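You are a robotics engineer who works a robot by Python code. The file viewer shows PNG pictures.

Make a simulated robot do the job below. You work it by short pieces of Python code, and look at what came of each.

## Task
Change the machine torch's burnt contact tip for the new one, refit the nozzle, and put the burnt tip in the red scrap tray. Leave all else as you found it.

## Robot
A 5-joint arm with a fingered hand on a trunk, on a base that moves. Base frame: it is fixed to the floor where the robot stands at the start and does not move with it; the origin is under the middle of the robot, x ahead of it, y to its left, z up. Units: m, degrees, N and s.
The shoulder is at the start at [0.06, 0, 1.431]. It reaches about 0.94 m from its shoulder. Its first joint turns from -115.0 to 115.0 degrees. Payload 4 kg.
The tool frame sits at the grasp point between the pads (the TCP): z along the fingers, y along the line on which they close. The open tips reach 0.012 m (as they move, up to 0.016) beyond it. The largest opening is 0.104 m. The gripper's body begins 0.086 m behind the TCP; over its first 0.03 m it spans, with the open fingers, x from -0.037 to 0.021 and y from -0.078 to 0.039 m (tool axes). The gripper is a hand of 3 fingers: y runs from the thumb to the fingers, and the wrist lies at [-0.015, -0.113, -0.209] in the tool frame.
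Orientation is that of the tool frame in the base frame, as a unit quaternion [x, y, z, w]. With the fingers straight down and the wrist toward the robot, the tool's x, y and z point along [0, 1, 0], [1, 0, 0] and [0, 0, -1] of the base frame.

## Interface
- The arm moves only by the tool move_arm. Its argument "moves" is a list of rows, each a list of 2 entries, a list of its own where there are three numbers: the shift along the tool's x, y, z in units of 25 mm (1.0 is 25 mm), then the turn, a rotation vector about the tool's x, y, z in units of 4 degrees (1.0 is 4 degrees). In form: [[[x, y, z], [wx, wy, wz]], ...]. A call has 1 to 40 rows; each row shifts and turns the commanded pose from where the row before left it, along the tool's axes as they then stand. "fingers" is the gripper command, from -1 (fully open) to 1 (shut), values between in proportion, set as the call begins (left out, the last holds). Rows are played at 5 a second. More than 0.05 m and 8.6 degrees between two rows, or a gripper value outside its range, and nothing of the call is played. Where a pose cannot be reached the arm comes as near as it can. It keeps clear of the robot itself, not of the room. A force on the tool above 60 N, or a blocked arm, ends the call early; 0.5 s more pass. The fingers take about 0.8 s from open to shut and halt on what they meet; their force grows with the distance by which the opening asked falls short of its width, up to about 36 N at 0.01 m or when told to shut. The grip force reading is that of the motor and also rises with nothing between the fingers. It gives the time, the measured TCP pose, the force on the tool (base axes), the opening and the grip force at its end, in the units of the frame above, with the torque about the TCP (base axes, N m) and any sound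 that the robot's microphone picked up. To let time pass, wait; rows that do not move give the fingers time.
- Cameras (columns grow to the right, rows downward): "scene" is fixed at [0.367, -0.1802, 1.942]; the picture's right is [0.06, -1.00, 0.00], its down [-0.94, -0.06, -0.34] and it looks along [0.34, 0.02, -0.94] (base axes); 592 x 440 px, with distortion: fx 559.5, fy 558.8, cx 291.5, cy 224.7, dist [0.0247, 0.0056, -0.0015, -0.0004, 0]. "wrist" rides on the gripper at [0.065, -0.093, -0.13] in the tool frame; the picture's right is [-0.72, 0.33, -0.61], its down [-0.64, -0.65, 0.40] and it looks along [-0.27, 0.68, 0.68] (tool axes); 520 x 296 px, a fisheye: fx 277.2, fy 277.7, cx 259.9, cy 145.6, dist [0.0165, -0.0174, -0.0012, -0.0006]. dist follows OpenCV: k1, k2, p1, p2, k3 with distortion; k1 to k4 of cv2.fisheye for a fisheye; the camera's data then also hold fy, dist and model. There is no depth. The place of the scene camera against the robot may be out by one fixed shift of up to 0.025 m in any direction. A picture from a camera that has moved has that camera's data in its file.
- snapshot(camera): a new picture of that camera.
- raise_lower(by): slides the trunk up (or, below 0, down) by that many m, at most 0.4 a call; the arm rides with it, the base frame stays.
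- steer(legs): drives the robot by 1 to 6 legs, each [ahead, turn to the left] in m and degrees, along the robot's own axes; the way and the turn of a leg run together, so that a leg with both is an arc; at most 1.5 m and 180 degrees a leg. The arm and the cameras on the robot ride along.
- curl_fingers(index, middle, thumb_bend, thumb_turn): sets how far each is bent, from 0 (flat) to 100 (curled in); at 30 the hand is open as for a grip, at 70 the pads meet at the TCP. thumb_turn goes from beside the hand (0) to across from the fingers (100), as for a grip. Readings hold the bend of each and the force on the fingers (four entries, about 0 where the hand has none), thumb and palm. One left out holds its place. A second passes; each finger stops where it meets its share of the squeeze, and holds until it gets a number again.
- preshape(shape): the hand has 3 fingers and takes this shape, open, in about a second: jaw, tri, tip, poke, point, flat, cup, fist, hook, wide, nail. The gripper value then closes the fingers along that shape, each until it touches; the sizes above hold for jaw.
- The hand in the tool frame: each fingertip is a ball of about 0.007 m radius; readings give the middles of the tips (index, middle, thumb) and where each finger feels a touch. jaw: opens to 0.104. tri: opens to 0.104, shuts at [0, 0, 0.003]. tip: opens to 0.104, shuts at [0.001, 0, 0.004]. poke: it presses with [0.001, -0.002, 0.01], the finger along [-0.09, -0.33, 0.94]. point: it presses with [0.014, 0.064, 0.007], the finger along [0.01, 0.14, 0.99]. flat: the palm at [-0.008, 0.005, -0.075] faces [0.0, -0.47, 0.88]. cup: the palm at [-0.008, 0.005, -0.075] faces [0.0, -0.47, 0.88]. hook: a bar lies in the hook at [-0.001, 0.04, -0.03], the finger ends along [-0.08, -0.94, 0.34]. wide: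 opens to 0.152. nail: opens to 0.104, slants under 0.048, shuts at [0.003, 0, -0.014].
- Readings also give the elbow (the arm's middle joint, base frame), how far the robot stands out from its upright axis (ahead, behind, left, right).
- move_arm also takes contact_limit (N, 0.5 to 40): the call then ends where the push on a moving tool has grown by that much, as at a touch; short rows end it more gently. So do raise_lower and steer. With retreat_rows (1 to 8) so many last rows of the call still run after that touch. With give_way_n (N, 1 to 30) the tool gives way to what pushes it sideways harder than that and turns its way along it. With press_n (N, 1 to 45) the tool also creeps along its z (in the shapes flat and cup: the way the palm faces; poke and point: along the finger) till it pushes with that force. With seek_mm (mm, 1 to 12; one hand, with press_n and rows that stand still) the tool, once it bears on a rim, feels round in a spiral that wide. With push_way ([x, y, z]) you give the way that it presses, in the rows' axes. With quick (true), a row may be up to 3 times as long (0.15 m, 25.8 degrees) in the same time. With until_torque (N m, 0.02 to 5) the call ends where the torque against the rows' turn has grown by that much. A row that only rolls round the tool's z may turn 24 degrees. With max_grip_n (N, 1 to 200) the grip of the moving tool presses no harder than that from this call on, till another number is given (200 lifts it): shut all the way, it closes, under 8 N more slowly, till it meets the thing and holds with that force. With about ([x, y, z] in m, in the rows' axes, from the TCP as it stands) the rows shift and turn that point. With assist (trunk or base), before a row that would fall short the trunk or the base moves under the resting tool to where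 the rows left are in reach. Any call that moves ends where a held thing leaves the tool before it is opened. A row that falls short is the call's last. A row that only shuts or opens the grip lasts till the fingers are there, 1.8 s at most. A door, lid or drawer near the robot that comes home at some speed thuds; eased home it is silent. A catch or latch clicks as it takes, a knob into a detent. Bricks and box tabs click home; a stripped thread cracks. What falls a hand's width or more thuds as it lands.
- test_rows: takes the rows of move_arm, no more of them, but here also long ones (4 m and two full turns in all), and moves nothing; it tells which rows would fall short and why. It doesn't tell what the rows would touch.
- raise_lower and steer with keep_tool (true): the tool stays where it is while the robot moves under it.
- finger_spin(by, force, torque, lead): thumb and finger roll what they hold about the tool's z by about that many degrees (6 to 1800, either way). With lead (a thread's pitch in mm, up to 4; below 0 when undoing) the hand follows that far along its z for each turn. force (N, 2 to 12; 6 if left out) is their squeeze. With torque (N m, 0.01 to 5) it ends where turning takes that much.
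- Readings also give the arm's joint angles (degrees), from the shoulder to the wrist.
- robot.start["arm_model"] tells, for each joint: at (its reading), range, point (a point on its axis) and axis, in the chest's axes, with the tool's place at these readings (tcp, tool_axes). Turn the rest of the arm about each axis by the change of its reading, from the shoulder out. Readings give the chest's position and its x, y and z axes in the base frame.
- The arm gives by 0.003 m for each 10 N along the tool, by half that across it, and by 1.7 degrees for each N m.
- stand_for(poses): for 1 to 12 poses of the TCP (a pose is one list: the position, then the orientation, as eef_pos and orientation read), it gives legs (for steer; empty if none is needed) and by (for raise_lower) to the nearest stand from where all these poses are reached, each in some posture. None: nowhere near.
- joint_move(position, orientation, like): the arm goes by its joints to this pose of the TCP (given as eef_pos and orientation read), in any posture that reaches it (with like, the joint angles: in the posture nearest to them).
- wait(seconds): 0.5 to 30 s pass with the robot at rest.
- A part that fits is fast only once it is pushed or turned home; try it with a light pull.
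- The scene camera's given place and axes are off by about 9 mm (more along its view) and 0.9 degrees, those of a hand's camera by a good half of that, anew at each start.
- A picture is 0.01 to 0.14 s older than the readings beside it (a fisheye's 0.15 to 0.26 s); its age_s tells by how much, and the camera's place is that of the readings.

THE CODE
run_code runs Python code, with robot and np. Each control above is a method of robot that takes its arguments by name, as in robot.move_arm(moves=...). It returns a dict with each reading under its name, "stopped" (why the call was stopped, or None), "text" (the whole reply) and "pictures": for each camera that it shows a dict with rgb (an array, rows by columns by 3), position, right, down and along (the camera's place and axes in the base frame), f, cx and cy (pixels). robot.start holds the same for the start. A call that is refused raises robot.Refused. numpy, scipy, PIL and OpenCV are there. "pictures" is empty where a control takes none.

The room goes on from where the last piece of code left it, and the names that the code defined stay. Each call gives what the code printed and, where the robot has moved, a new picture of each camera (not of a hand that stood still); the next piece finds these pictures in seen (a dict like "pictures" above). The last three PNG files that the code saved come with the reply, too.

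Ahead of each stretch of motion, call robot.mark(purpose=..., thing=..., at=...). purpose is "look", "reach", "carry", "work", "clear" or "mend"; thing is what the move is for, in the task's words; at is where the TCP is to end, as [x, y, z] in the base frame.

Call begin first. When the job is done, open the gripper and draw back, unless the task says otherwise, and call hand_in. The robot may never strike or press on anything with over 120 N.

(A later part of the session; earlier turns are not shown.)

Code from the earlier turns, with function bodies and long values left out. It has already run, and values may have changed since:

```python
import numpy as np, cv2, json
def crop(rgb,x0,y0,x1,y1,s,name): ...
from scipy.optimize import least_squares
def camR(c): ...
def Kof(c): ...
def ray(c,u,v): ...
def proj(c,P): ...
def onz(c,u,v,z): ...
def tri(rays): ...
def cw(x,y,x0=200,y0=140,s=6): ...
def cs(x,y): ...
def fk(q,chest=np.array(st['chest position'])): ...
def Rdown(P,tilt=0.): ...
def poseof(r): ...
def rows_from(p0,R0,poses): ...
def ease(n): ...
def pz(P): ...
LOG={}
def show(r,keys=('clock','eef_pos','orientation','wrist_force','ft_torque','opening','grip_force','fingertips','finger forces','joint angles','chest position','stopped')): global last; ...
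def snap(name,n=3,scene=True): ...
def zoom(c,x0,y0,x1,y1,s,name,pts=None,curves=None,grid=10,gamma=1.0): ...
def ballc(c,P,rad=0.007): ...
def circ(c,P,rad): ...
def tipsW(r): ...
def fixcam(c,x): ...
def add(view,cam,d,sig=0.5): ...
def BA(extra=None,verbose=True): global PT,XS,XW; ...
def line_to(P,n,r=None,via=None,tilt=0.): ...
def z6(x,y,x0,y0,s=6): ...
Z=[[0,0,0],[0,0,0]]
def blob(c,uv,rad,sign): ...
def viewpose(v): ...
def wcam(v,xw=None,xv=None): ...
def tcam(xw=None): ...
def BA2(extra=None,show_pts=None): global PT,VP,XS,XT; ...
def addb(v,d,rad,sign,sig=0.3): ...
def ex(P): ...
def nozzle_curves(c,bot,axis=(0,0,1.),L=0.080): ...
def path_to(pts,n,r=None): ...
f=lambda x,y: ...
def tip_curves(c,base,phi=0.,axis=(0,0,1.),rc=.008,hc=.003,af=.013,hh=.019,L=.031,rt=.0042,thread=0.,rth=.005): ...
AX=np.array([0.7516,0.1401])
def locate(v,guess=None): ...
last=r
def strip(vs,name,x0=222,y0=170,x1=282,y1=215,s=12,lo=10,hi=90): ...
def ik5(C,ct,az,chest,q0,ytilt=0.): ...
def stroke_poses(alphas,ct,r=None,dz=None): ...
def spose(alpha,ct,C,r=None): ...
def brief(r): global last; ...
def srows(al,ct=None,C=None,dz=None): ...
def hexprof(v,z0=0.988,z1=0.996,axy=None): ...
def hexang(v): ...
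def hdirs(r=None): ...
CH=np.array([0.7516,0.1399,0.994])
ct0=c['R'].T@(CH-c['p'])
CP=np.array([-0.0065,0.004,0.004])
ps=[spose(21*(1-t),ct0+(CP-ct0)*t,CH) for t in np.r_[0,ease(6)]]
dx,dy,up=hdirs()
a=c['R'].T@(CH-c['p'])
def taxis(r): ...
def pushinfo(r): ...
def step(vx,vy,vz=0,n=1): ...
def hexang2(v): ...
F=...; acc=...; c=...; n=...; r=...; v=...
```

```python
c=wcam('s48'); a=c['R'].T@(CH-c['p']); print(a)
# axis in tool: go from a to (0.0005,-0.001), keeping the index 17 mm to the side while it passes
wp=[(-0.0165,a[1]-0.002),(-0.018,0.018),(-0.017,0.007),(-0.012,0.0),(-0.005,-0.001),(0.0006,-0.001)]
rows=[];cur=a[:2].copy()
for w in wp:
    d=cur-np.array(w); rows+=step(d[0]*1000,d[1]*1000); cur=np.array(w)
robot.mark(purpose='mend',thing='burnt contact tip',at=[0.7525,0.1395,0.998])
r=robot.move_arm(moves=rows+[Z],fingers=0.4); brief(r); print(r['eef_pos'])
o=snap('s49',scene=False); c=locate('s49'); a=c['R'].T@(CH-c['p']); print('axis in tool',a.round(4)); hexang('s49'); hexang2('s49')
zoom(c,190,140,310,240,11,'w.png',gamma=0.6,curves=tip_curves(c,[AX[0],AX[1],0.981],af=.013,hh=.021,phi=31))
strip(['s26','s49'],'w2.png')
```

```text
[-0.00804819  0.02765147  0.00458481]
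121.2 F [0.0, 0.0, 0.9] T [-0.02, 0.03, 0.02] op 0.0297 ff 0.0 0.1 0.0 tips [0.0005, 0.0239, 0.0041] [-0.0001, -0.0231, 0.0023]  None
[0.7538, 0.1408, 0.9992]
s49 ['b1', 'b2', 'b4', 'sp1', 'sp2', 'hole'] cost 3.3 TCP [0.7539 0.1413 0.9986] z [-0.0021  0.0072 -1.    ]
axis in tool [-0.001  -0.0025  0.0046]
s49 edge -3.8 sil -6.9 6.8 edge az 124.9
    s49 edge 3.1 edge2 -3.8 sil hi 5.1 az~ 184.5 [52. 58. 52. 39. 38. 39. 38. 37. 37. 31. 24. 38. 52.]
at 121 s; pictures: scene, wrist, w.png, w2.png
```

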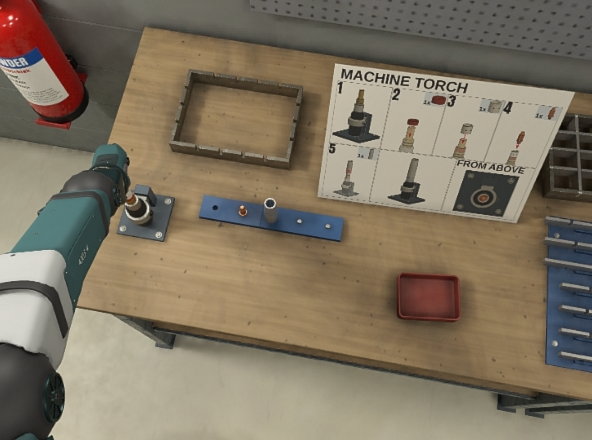

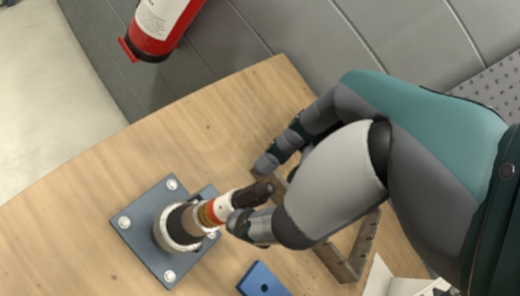

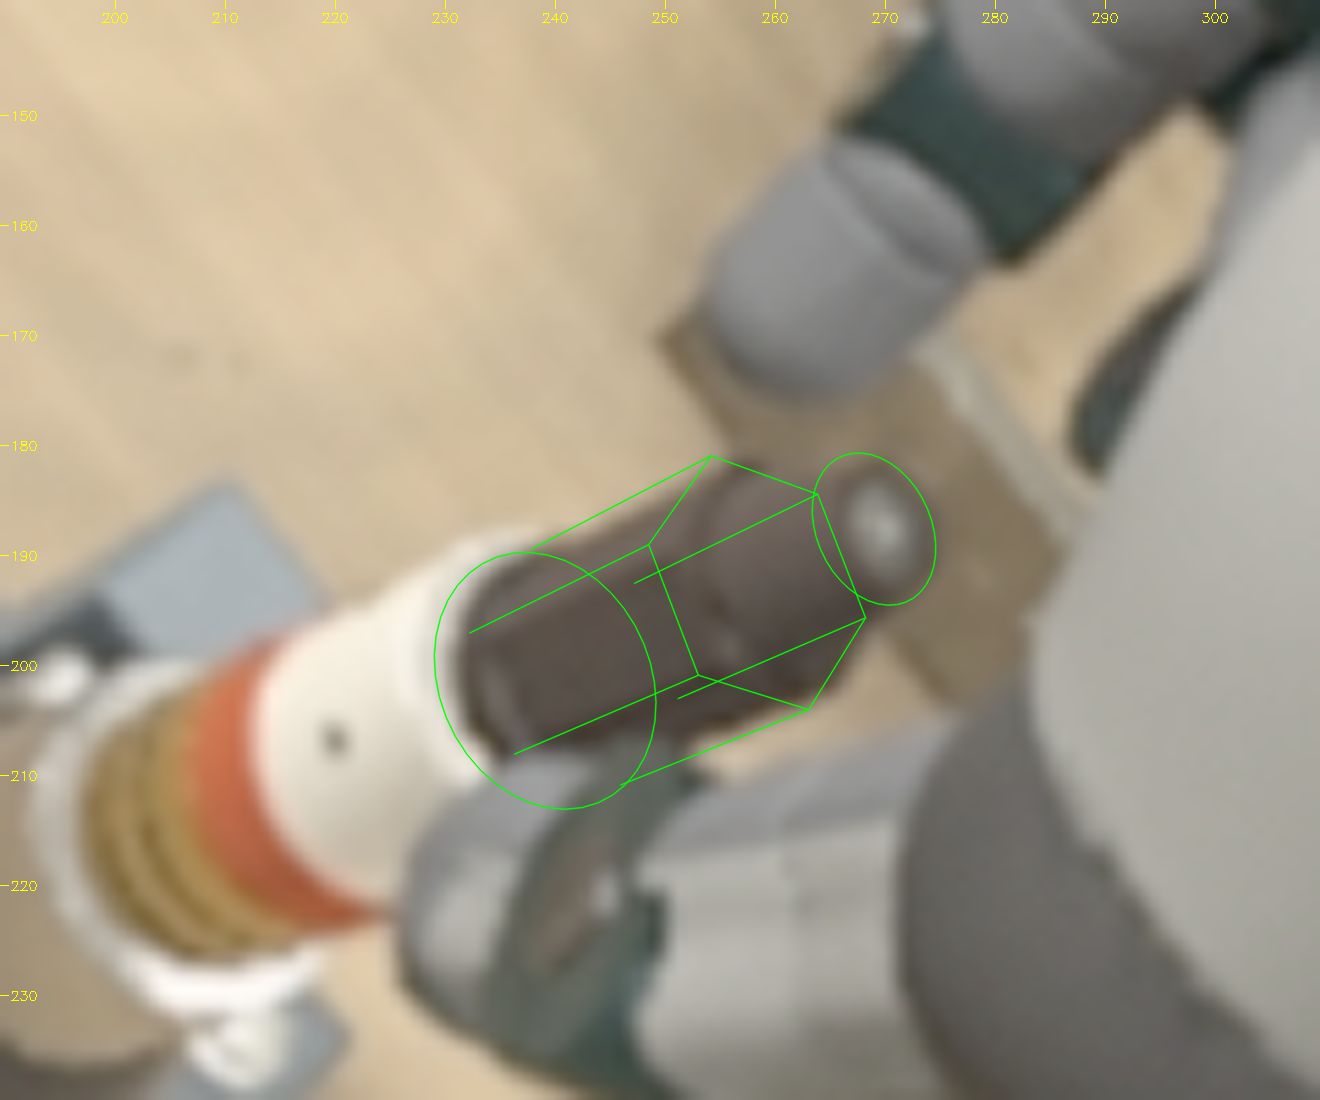

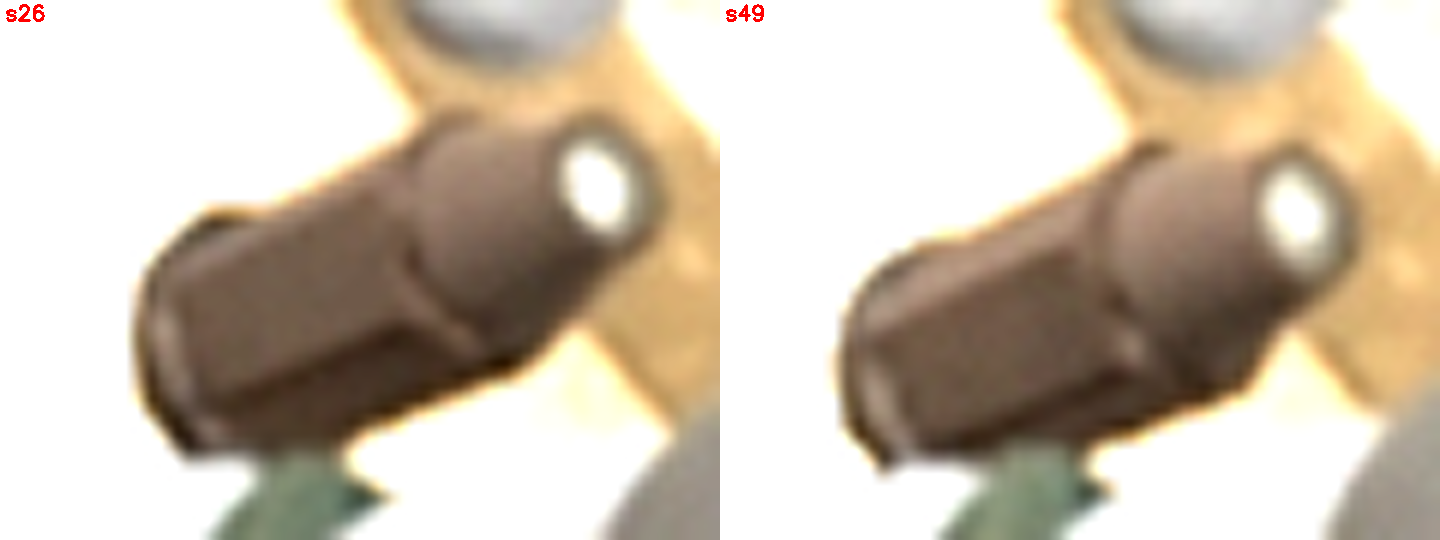

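```python
robot.mark(purpose='work',thing='burnt contact tip',at=[0.7522,0.1395,0.998])
r=robot.move_arm(moves=step(-2.2,-1.6,-0.5)); brief(r); print(r['eef_pos'])
r=robot.finger_spin(by=-120,force=12); show(r)
o=snap('s50',scene=False); c=locate('s50'); a=c['R'].T@(CH-c['p']); print('axis in tool',a.round(4)); hexang('s50'); hexang2('s50')
zoom(c,190,140,310,240,11,'w.png',gamma=0.6,curves=tip_curves(c,[AX[0],AX[1],0.981],af=.013,hh=.021,phi=34.5))
strip(['s49','s50'],'w2.png')
```

```text
121.8 F [0.1, 0.2, 0.5] T [-0.02, 0.02, 0.0] op 0.0297 ff 0.0 0.0 0.0 tips [0.0005, 0.0239, 0.0041] [-0.0001, -0.0231, 0.0023]  None
[0.7538, 0.1382, 0.9984]
clock: 131.3
eef_pos: [0.754, 0.138, 0.9982]
orientation: [0.644, 0.765, 0.0, -0.002]
wrist_force: [-0.1, 0.9, -0.4]
mean force: [1.62, -0.86, -0.01]
ft_torque: [0.0, 0.03, -0.01]
opening: 0.018
grip_force: 0.0
shape: tip
bend: [64.0, 95.0, 62.0, 100.0]
finger forces: [0.1, 0.1, 0.1, 0.0, 0.0, 0.0]
fingertips: [[0.0042, 0.0142, 0.0035], [-0.0079, -0.0031, -0.0506], [-0.0031, -0.017, 0.0017]]
joint angles: [-10.0, 61.0, 0.0, 73.6, 0.0, 8.5, 0.3]
elbow: [0.3698, 0.0555, 1.431]
trunk travel left (down, up): [-0.811, 0.179]
robot x, y, heading: [-0.0035, 0.0027, -0.0]
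stands out: [0.799, 0.286, 0.326, 0.326]
chest position: [0.0006, 0.0007, 1.2975]
chest axes: [[1.0, -0.0003, -0.0001], [0.0003, 1.0, -0.0001], [0.0001, 0.0001, 1.0]]
fingers rolled: -121.0
strokes: 3
  z axis [-0.0031  0.0026 -1.    ] stopped None
s50 ['b1', 'b2', 'b4', 'sp1', 'sp2', 'hole'] cost 0.8 TCP [0.7532 0.1377 0.9975] z [-0.0022  0.0035 -1.    ]
axis in tool [ 0.0024 -0.0012  0.0035]
s50 edge -3.7 sil -7.0 5.6 edge az 133.2
    s50 edge 3.2 edge2 -3.7 sil hi 5.1 az~ 186.9 [51. 56. 49. 35. 34. 35. 34. 33. 33. 27. 23. 59. 97.]
at 131 s; pictures: scene, wrist, w.png, w2.png
```

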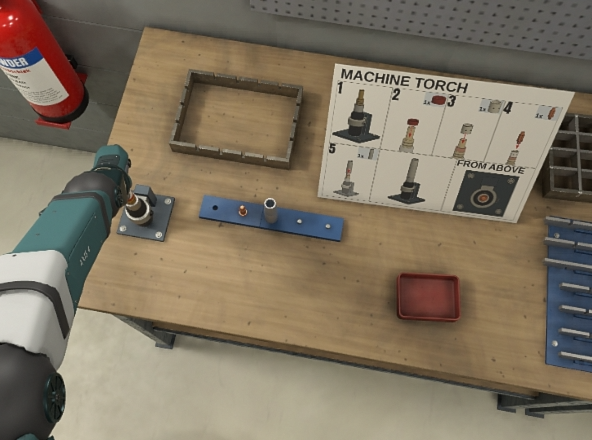

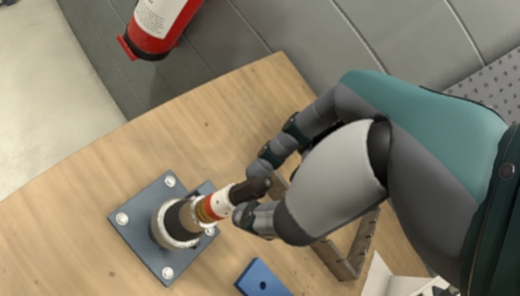

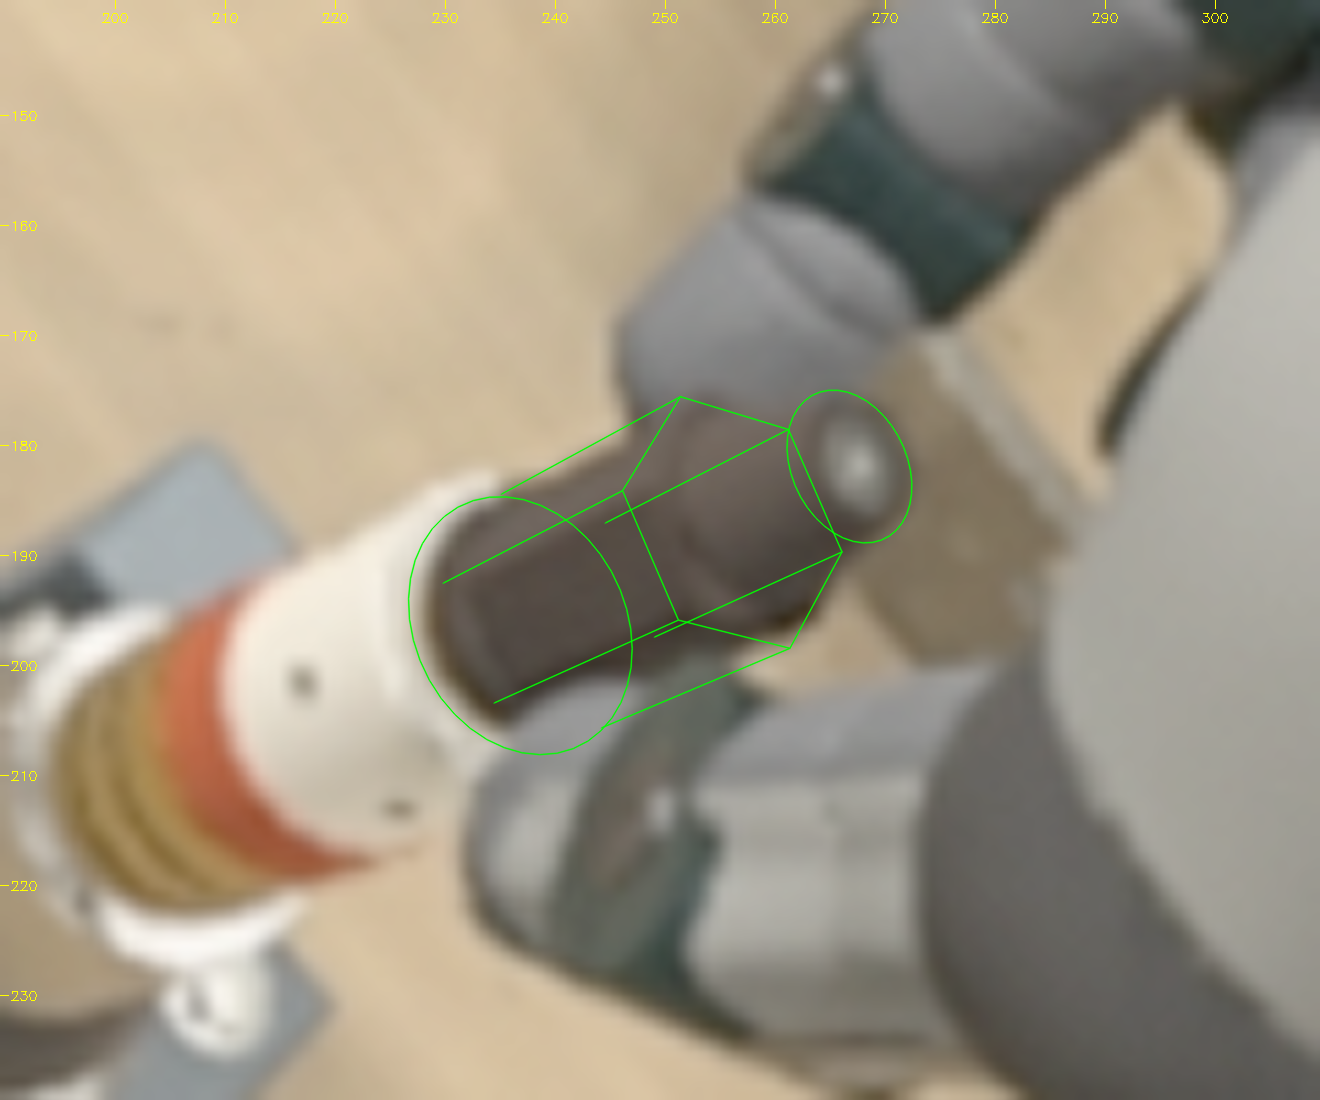

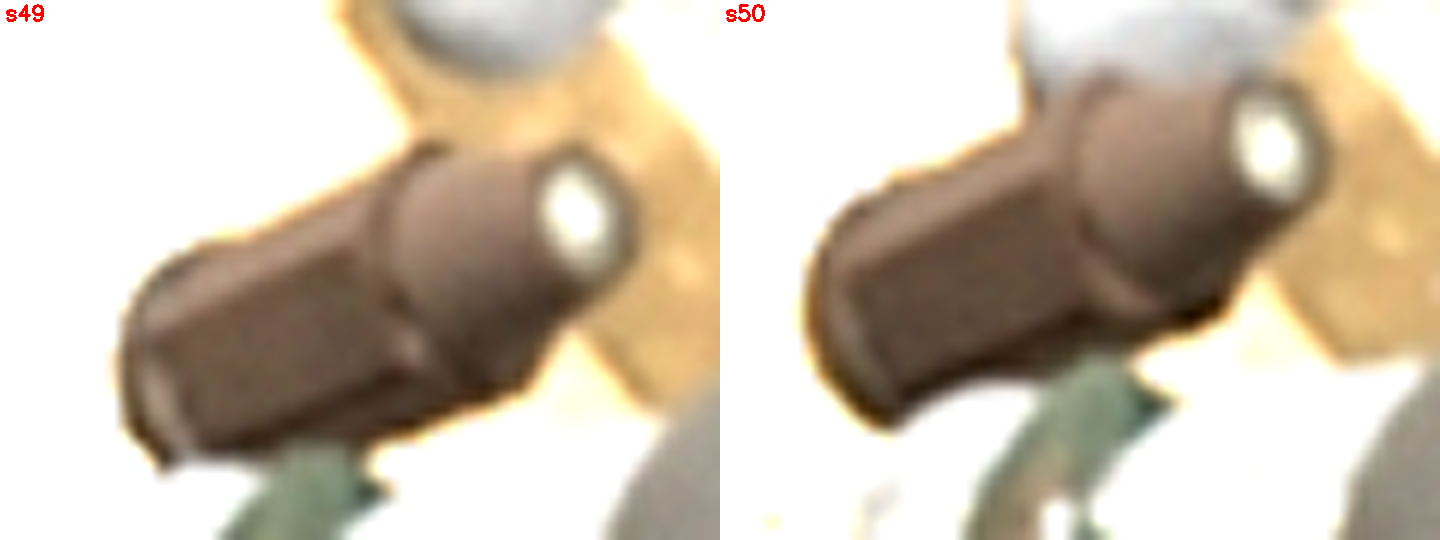

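```python
def beadz(v,guess=1.011):
    c=wcam(v); uv=blob(c,proj(c,np.r_[AX,guess]),5,1); h=blob(c,proj(c,HOLE1),3,-1)
    zs=np.linspace(1.0,1.03,301); off=np.array(h)-proj(c,HOLE1)
    e=np.linalg.norm(proj(c,[np.r_[AX,z] for z in zs])+off-uv,axis=1); print('   ',v,'bead z',zs[e.argmin()].round(4),'miss px',e.min().round(1),'off',off.round(1))
# a gas hole of the diffuser as a fixed reference
vs=['s16','s26','s34','s47','s49','s50']; g=[(217.5,203),(221,204.5),(209,195),(237.8,191),(220,206.8),(217,201.5)]
hs=[blob(LOG[v]['wrist'],u,3,-1) for v,u in zip(vs,g)]
def hp(x): return np.r_[AX+0.0105*np.array([np.cos(x[0]),np.sin(x[0])]),x[1]]
s=least_squares(lambda x:np.concatenate([proj(wcam(v),hp(x))-h for v,h in zip(vs,hs)]),[2.7,0.973]); HOLE1=hp(s.x); print(HOLE1,s.fun.round(1))
for v in vs: beadz(v)
r=robot.finger_spin(by=-400,force=8); show(r)
o=snap('s51',scene=False); c=locate('s51'); a=c['R'].T@(CH-c['p']); print('axis in tool',a.round(4)); hexang2('s51'); beadz('s51',1.012)
zoom(c,190,140,310,240,11,'w.png',gamma=0.6,curves=tip_curves(c,[AX[0],AX[1],0.981],af=.013,hh=.021,phi=34.5))
strip(['s50','s51'],'w2.png')
```

```text
[0.74297265 0.14608488 0.9719633 ] [ 0.5  0.1  0.2  0.4  0.1 -0.3  0.1 -0.1 -0.8 -0.2 -0.2  0. ]
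    s16 bead z 1.0115 miss px 0.0 off [-0.5 -0.1]
    s26 bead z 1.0116 miss px 0.2 off [-0.2 -0.4]
    s34 bead z 1.0114 miss px 0.2 off [-0.1  0.3]
    s47 bead z 1.0139 miss px 0.8 off [-0.1  0.1]
    s49 bead z 1.0119 miss px 0.5 off [0.8 0.2]
    s50 bead z 1.0122 miss px 0.1 off [ 0.2 -0. ]
clock: 156.1
eef_pos: [0.7539, 0.1382, 0.9981]
orientation: [0.644, 0.765, 0.0, -0.002]
wrist_force: [-0.2, 0.1, 0.7]
mean force: [-0.11, -1.13, 0.32]
ft_torque: [0.02, -0.01, -0.04]
opening: 0.0179
grip_force: 0.0
shape: tip
bend: [63.0, 96.0, 63.0, 100.0]
finger forces: [0.1, 0.1, 0.0, 0.0, 0.1, 0.1]
fingertips: [[0.0004, 0.0143, 0.004], [-0.0089, -0.0028, -0.0515], [-0.0007, -0.0172, 0.0034]]
joint angles: [-10.0, 61.1, 0.0, 73.6, 0.0, 8.5, 0.3]
elbow: [0.3713, 0.0552, 1.4253]
trunk travel left (down, up): [-0.811, 0.179]
robot x, y, heading: [-0.0035, 0.0027, -0.0]
stands out: [0.799, 0.286, 0.326, 0.326]
chest position: [0.0006, 0.0008, 1.2974]
chest axes: [[1.0, -0.0001, -0.0001], [0.0001, 1.0, -0.0001], [0.0001, 0.0001, 1.0]]
fingers rolled: -397.0
strokes: 11
  z axis [-0.0031  0.0026 -1.    ] stopped None
s51 ['b1', 'b2', 'b4', 'sp1', 'sp2', 'hole'] cost 0.8 TCP [0.7531 0.138  0.9975] z [-0.0022  0.0036 -1.    ]
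axis in tool [ 0.0021 -0.0012  0.0035]
    s51 edge 1.2 edge2 -5.2 sil hi 7.9 az~ 169.7 [49. 46. 44. 44. 43. 43. 43. 31. 15. 25. 68. 90. 73.]
    s51 bead z 1.0147 miss px 0.1 off [-0.   0.2]
at 156 s; pictures: scene, wrist, w.png, w2.png
```

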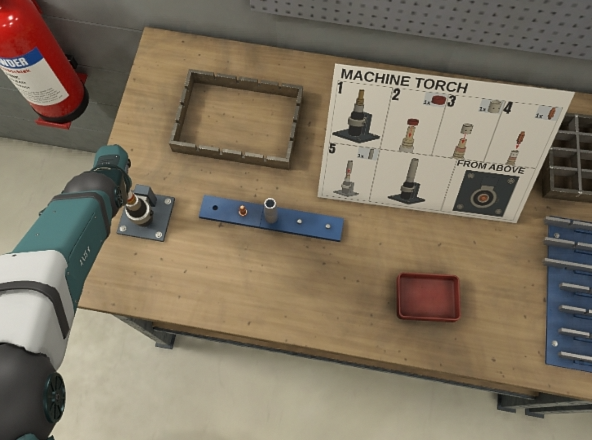

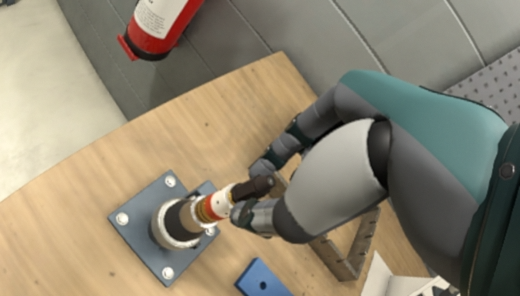

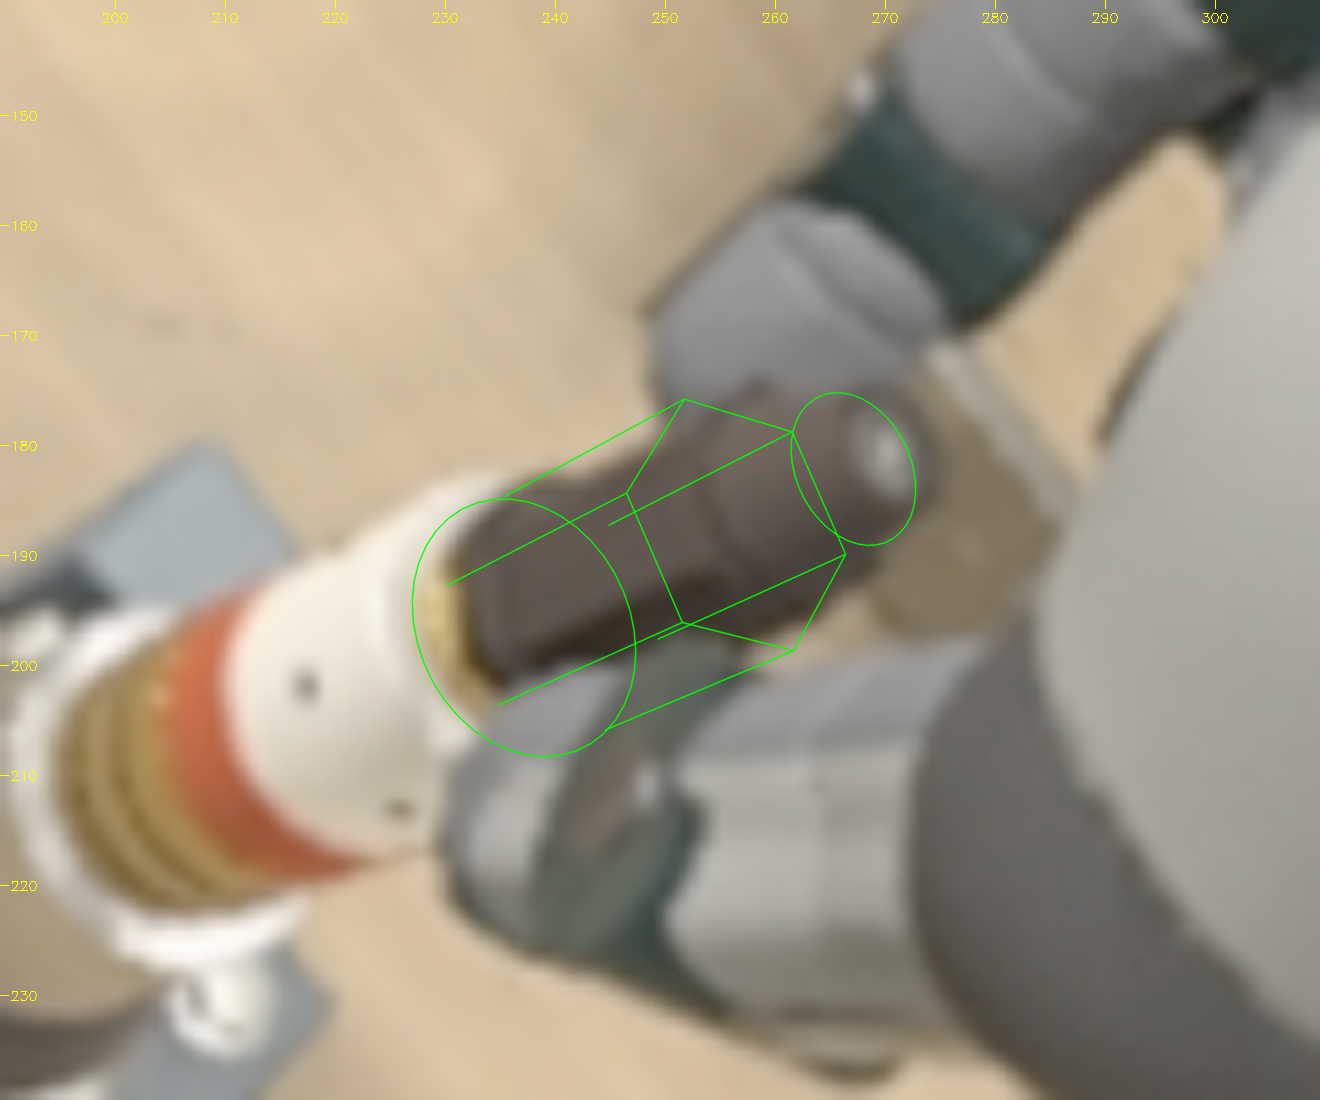

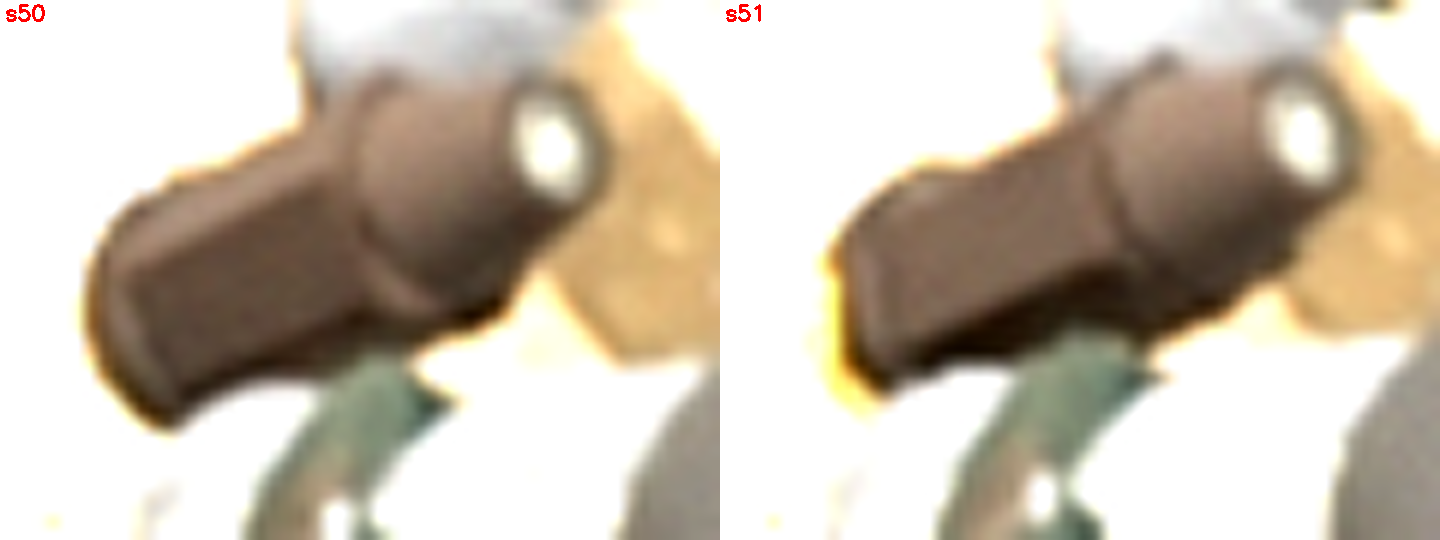

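```python
robot.mark(purpose='work',thing='burnt contact tip',at=[0.7522,0.1395,1.003])
r=robot.finger_spin(by=-540,force=6,lead=-2.0); show(r)
o=snap('s52',scene=False); c=locate('s52'); a=c['R'].T@(CH-c['p']); print('axis in tool',a.round(4)); beadz('s52',1.015)
zoom(c,190,140,310,240,11,'w.png',gamma=0.6,curves=tip_curves(c,[AX[0],AX[1],0.981],af=.013,hh=.021,phi=34.5)[:1])
```

```text
clock: 157.5
eef_pos: [0.7519, 0.1374, 0.9973]
orientation: [0.644, 0.765, 0.0, -0.002]
wrist_force: [-0.5, -0.1, 0.5]
ft_torque: [0.0, -0.02, 0.0]
opening: 0.0105
grip_force: 6.3
shape: tip
bend: [67.0, 97.0, 66.0, 100.0]
finger forces: [4.6, 0.1, 0.0, 0.1, 5.3, 0.0]
fingertips: [[0.001, 0.0096, 0.0038], [-0.0095, -0.003, -0.0528], [-0.0003, -0.013, 0.0028]]
touch: [[0.0001, 0.0058, 0.0036], -, [0.0013, -0.0068, 0.0031]]
joint angles: [-10.1, 61.1, 0.0, 73.6, 0.0, 8.5, 0.3]
elbow: [0.3713, 0.0552, 1.4253]
trunk travel left (down, up): [-0.811, 0.179]
robot x, y, heading: [-0.0035, 0.0027, -0.0]
stands out: [0.799, 0.286, 0.326, 0.326]
chest position: [0.0006, 0.0007, 1.2974]
chest axes: [[1.0, 0.0, -0.0001], [0.0, 1.0, -0.0001], [0.0001, 0.0001, 1.0]]
fingers rolled: 0.0
strokes: 0
stopped: the wrist has no room to roll
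  z axis [-0.0031  0.0026 -1.    ] stopped the wrist has no room to roll
s52 ['b1', 'b2', 'b4', 'sp1', 'sp2', 'hole'] cost 1.9 TCP [0.7528 0.1379 0.997 ] z [-8.0e-04  4.3e-03 -1.0e+00]
axis in tool [ 0.0021 -0.0008  0.003 ]
    s52 bead z 1.0144 miss px 0.2 off [-0.1  0.4]
at 157 s; pictures: scene, wrist, w.png
```

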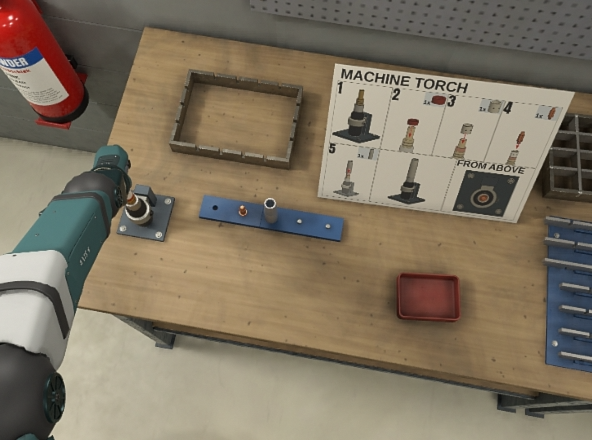

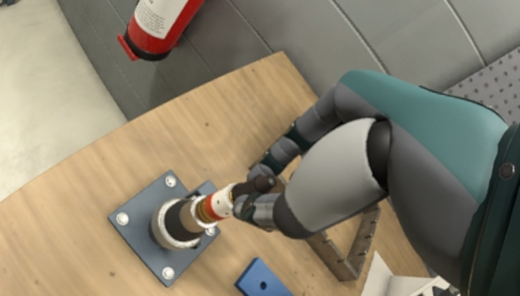

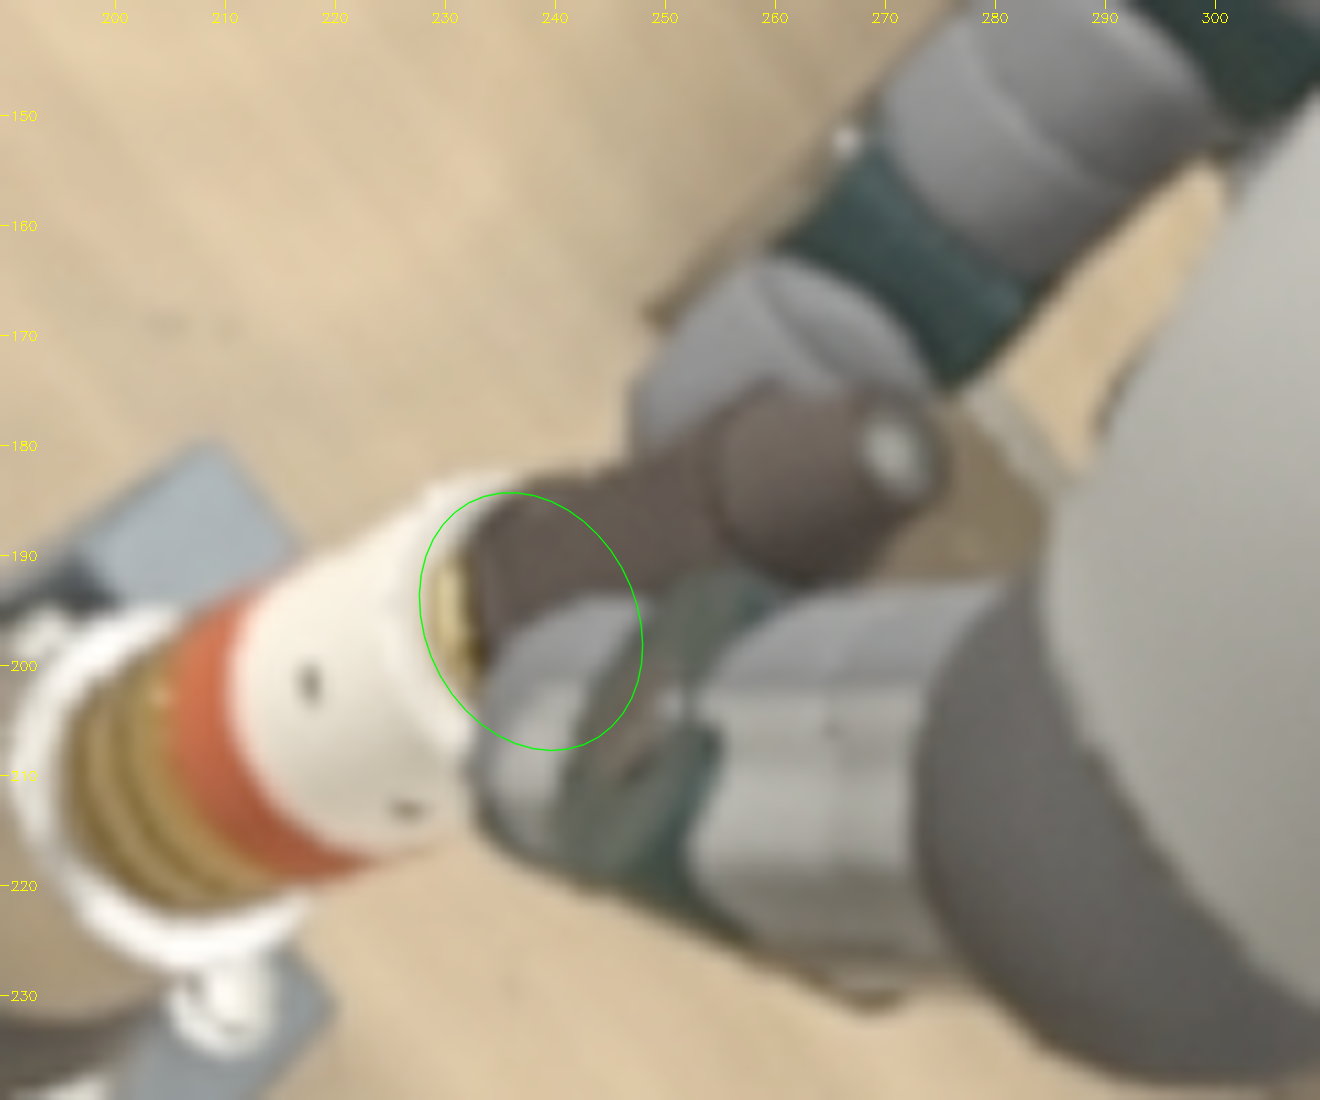

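```python
dx,dy,up=hdirs()
r=robot.move_arm(moves=step(0,0,4,n=3),contact_limit=4); show(r)
o=snap('s53',scene=False); c=locate('s53'); beadz('s53',1.016)
zoom(c,190,140,310,240,11,'w.png',gamma=0.6,curves=tip_curves(c,[AX[0],AX[1],0.981],af=.013,hh=.021,phi=34.5)[:1])
```

```text
clock: 158.7
eef_pos: [0.7515, 0.1379, 0.9972]
orientation: [0.644, 0.765, 0.0, -0.002]
wrist_force: [-1.1, -1.7, -0.4]
ft_torque: [0.01, -0.04, 0.02]
opening: 0.007
grip_force: 36.4
shape: tip
bend: [69.0, 100.0, 66.0, 100.0]
finger forces: [31.7, 0.0, 0.1, 0.1, 33.4, 0.0]
fingertips: [[0.0016, 0.0096, 0.0033], [-0.0091, -0.0021, -0.0583], [-0.0009, -0.0112, 0.002]]
touch: [[0.0011, 0.0062, 0.0026], -, [-0.0002, -0.0067, 0.002]]
joint angles: [-10.1, 61.0, 0.0, 73.8, 0.0, 8.3, 0.4]
elbow: [0.3701, 0.0532, 1.4325]
joints allow a turn about the tool's z of: [0.0, 0.0]
trunk travel left (down, up): [-0.811, 0.179]
robot x, y, heading: [-0.0035, 0.0027, -0.0]
stands out: [0.798, 0.286, 0.326, 0.326]
chest position: [0.0, -0.0002, 1.2987]
chest axes: [[1.0, 0.0, 0.0], [0.0, 1.0, 0.0], [0.0, 0.0, 1.0]]
stopped in row 3: the force on the tool changed by as much as was asked; the commanded pose now lies on the row's line, as far along as the tool got
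  z axis [-0.0031  0.0026 -1.    ] stopped stopped in row 3: the force on the tool changed by as much as was asked; the commanded pose now lies on the row's line, as far along as the tool got
s53 ['b1', 'b2', 'b4', 'sp1', 'sp2', 'hole'] cost 1.5 TCP [0.7527 0.1386 0.997 ] z [-4.0e-04  5.2e-03 -1.0e+00]
    s53 bead z 1.0145 miss px 0.4 off [0.3 0.2]
at 159 s; pictures: scene, wrist, w.png
```

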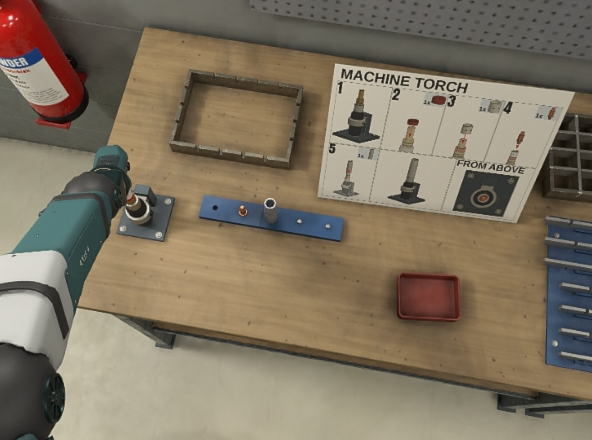

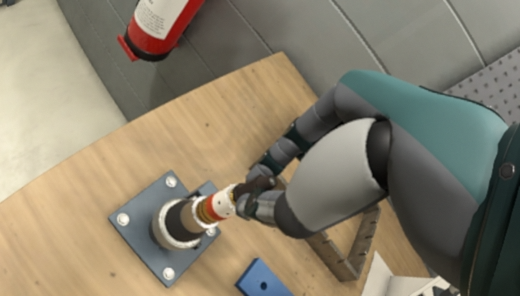

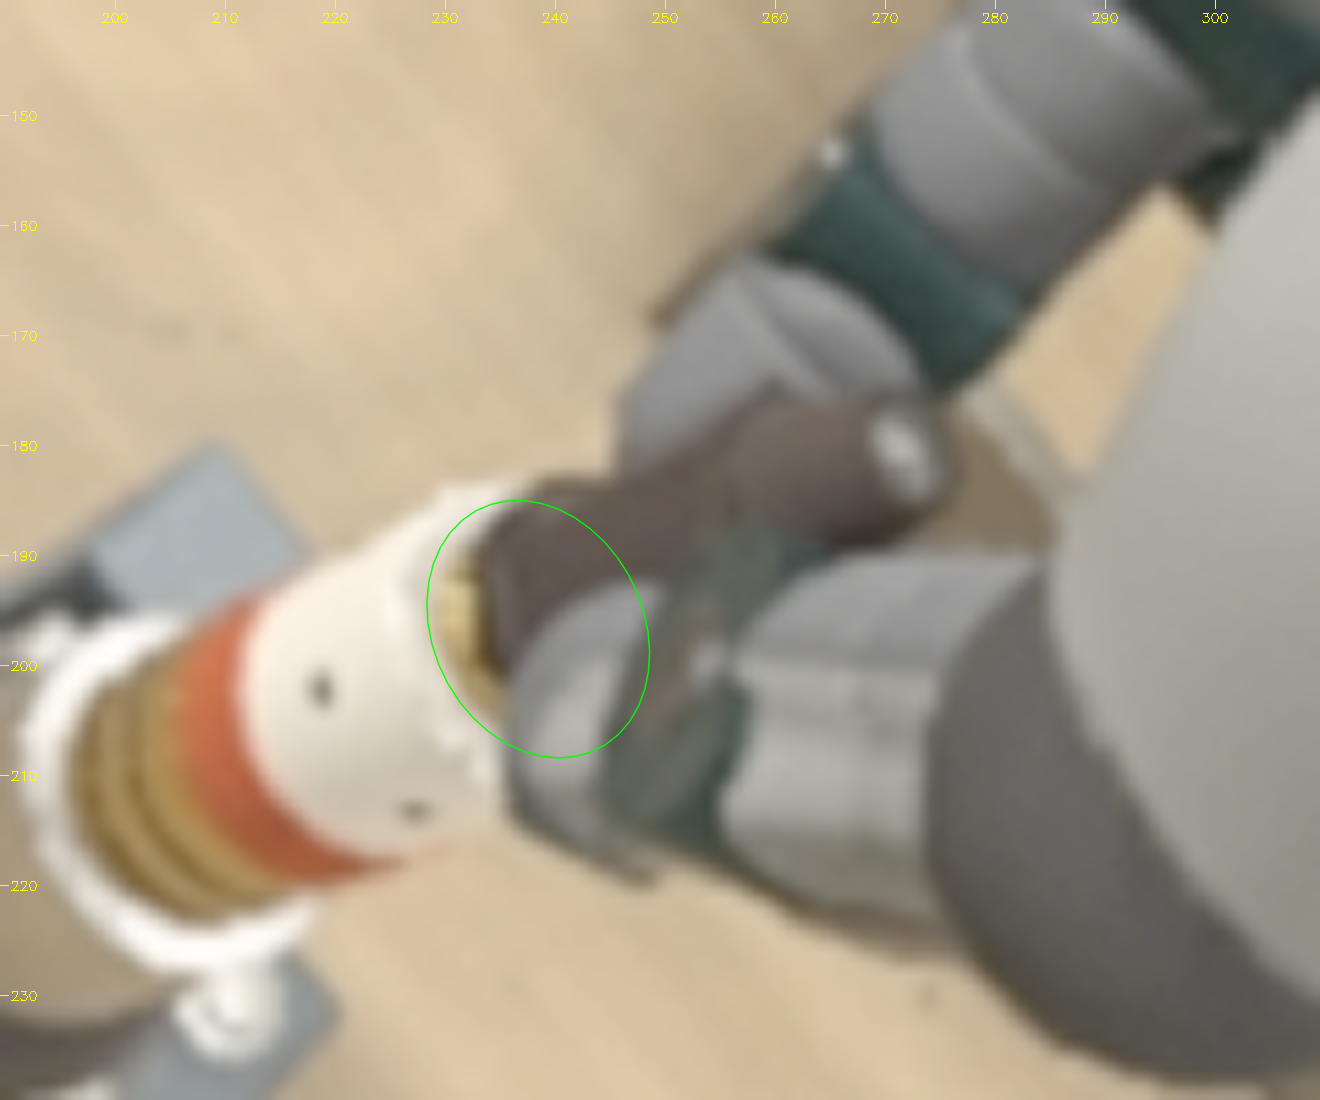

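```python
r=robot.move_arm(moves=[Z]+step(0.8,0,4.5),fingers=0.6,max_grip_n=8); brief(r); print(r['eef_pos'])
r=robot.finger_spin(by=-180,force=6); brief(r); print(r['text'].split('chest axes')[1].split('\n')[1:])
o=snap('s54',scene=False); c=locate('s54'); a=c['R'].T@(CH-c['p']); print('axis in tool',a.round(4)); beadz('s54',1.016)
zoom(c,190,140,310,240,11,'w.png',gamma=0.6,curves=tip_curves(c,[AX[0],AX[1],0.981],af=.013,hh=.021,phi=34.5)[:1])
```

```text
160.8 F [-0.5, 0.1, -0.4] T [-0.02, 0.03, -0.02] op 0.0231 ff 0.0 0.0 0.0 tips [0.0002, 0.0178, 0.0039] [0.0001, -0.0187, 0.0033]  None
[0.7528, 0.1421, 1.0014]
177.8 F [0.32, -0.25, 0.02] T [-0.01, -0.01, -0.02] op 0.0189 ff 0.0 0.0 0.1 tips [0.0008, 0.0149, 0.004] [0.0005, -0.0176, 0.0027]  None
['fingers rolled: -180.0', 'strokes: 7']
s54 ['b1', 'b2', 'b4', 'sp1', 'sp2', 'hole'] cost 1.6 TCP [0.7523 0.1409 1.0016] z [-0.0038  0.003  -1.    ]
axis in tool [-0.0008 -0.0008  0.0076]
    s54 bead z 1.0155 miss px 0.4 off [ 0.1 -0.8]
at 178 s; pictures: scene, wrist, w.png
```

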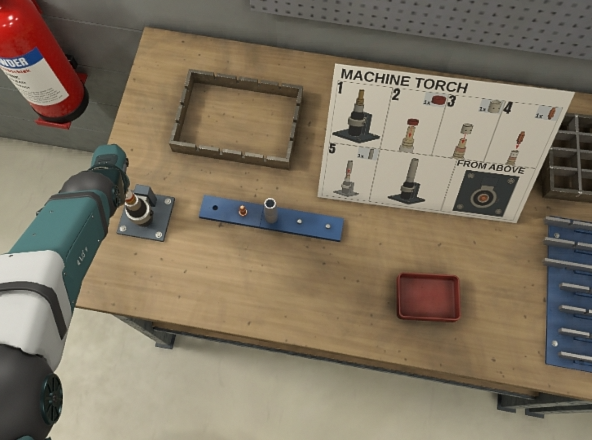

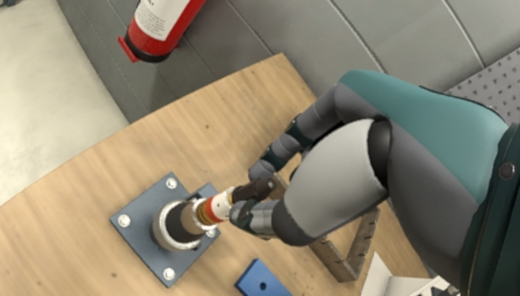

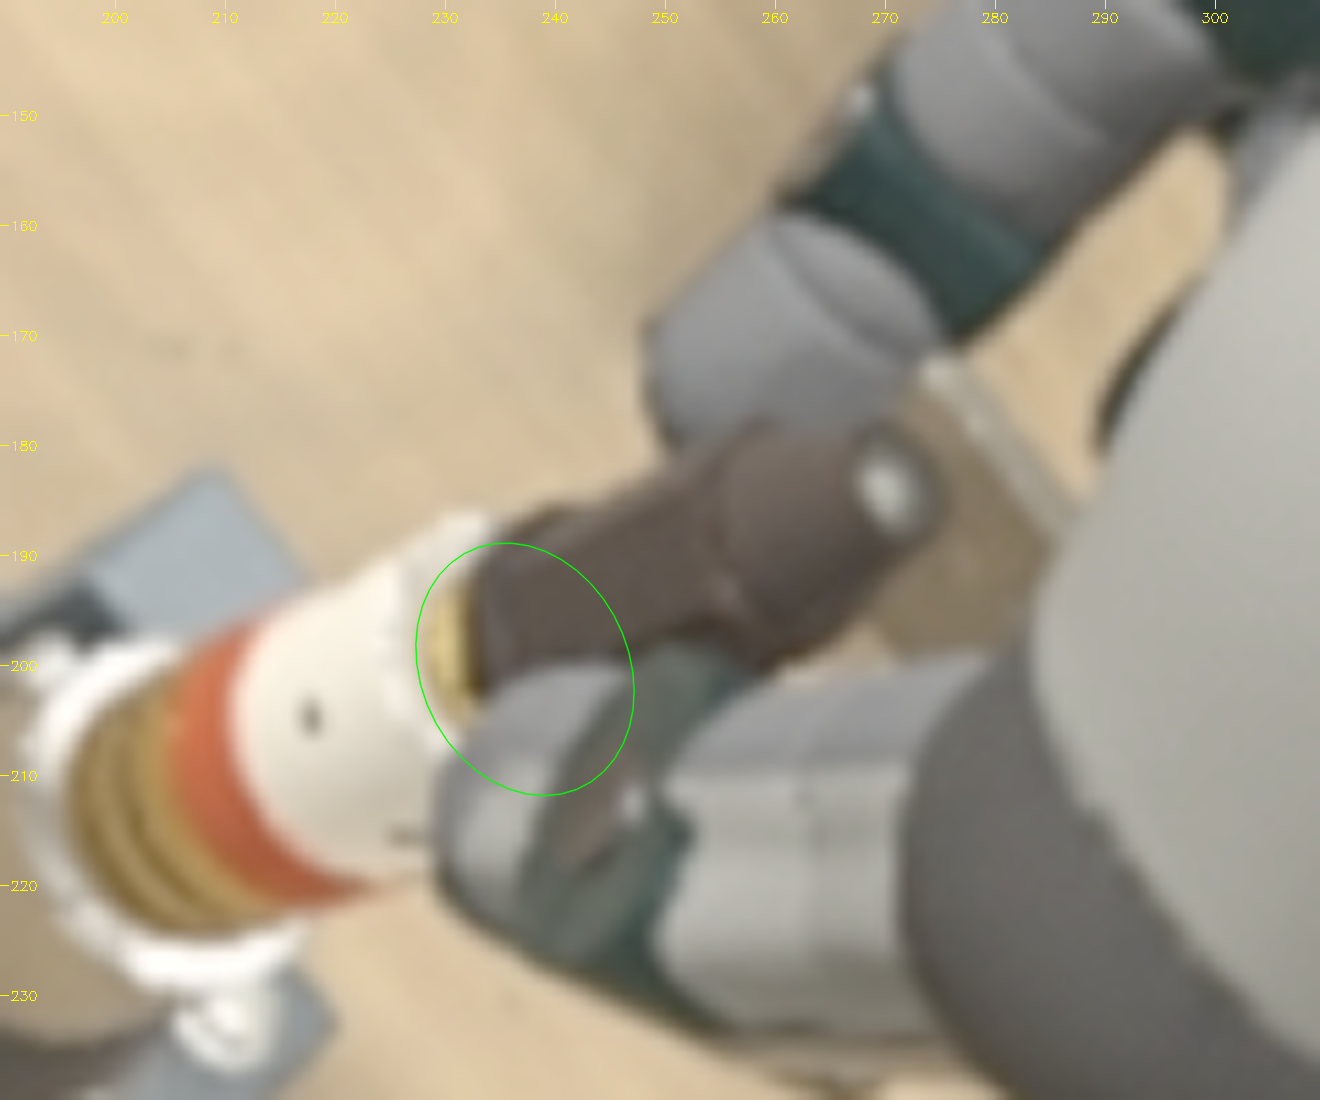

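```python
r=robot.move_arm(moves=[Z]*4,fingers=1,max_grip_n=8); brief(r)
dx,dy,up=hdirs()
r=robot.move_arm(moves=step(0,0,6,n=4),contact_limit=4); show(r)
o=snap('s55',scene=False); c=locate('s55'); beadz('s55',1.0155+max(0,c['p'][2]-1.0016))
zoom(c,190,140,310,240,11,'w.png',gamma=0.6,curves=tip_curves(c,[AX[0],AX[1],0.981],af=.013,hh=.021,phi=34.5)[:1])
```

```text
179.7 F [-0.15, -0.16, 0.03] T [0.0, 0.02, 0.04] op 0.0079 ff 6.9 0.0 6.9 tips [0.0009, 0.0098, 0.0046] [-0.0007, -0.014, 0.0031]  None
clock: 180.9
eef_pos: [0.7528, 0.1424, 1.0016]
orientation: [0.644, 0.765, 0.0, -0.002]
wrist_force: [-0.2, -1.2, 0.6]
ft_torque: [-0.01, -0.02, 0.01]
opening: 0.0076
grip_force: 7.6
shape: tip
bend: [67.0, 100.0, 67.0, 100.0]
finger forces: [6.7, 0.0, 0.0, 0.0, 7.2, 0.1]
fingertips: [[0.0009, 0.0098, 0.0046], [-0.0094, -0.002, -0.0577], [-0.0007, -0.014, 0.0031]]
touch: [[-0.0005, 0.0061, 0.0042], -, [0.0008, -0.0077, 0.0028]]
joint angles: [-10.3, 60.5, 0.0, 73.9, 0.0, 8.7, 0.5]
elbow: [0.3678, 0.0548, 1.4348]
joints allow a turn about the tool's z of: [0.0, 0.0]
trunk travel left (down, up): [-0.811, 0.179]
robot x, y, heading: [-0.0035, 0.0027, -0.0]
stands out: [0.798, 0.286, 0.326, 0.326]
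chest position: [0.0002, -0.0001, 1.2987]
chest axes: [[1.0, -0.0001, -0.0001], [0.0001, 1.0, -0.0001], [0.0001, 0.0001, 1.0]]
stopped in row 4: the force on the tool changed by as much as was asked; the commanded pose now lies on the row's line, as far along as the tool got
  z axis [-0.0031  0.0026 -1.    ] stopped stopped in row 4: the force on the tool changed by as much as was asked; the commanded pose now lies on the row's line, as far along as the tool got
s55 ['b1', 'b2', 'b4', 'sp1', 'sp2', 'hole'] cost 1.4 TCP [0.7525 0.1413 1.0018] z [-0.0034  0.0029 -1.    ]
    s55 bead z 1.0156 miss px 0.8 off [ 0.  -0.7]
at 181 s; pictures: scene, wrist, w.png
```

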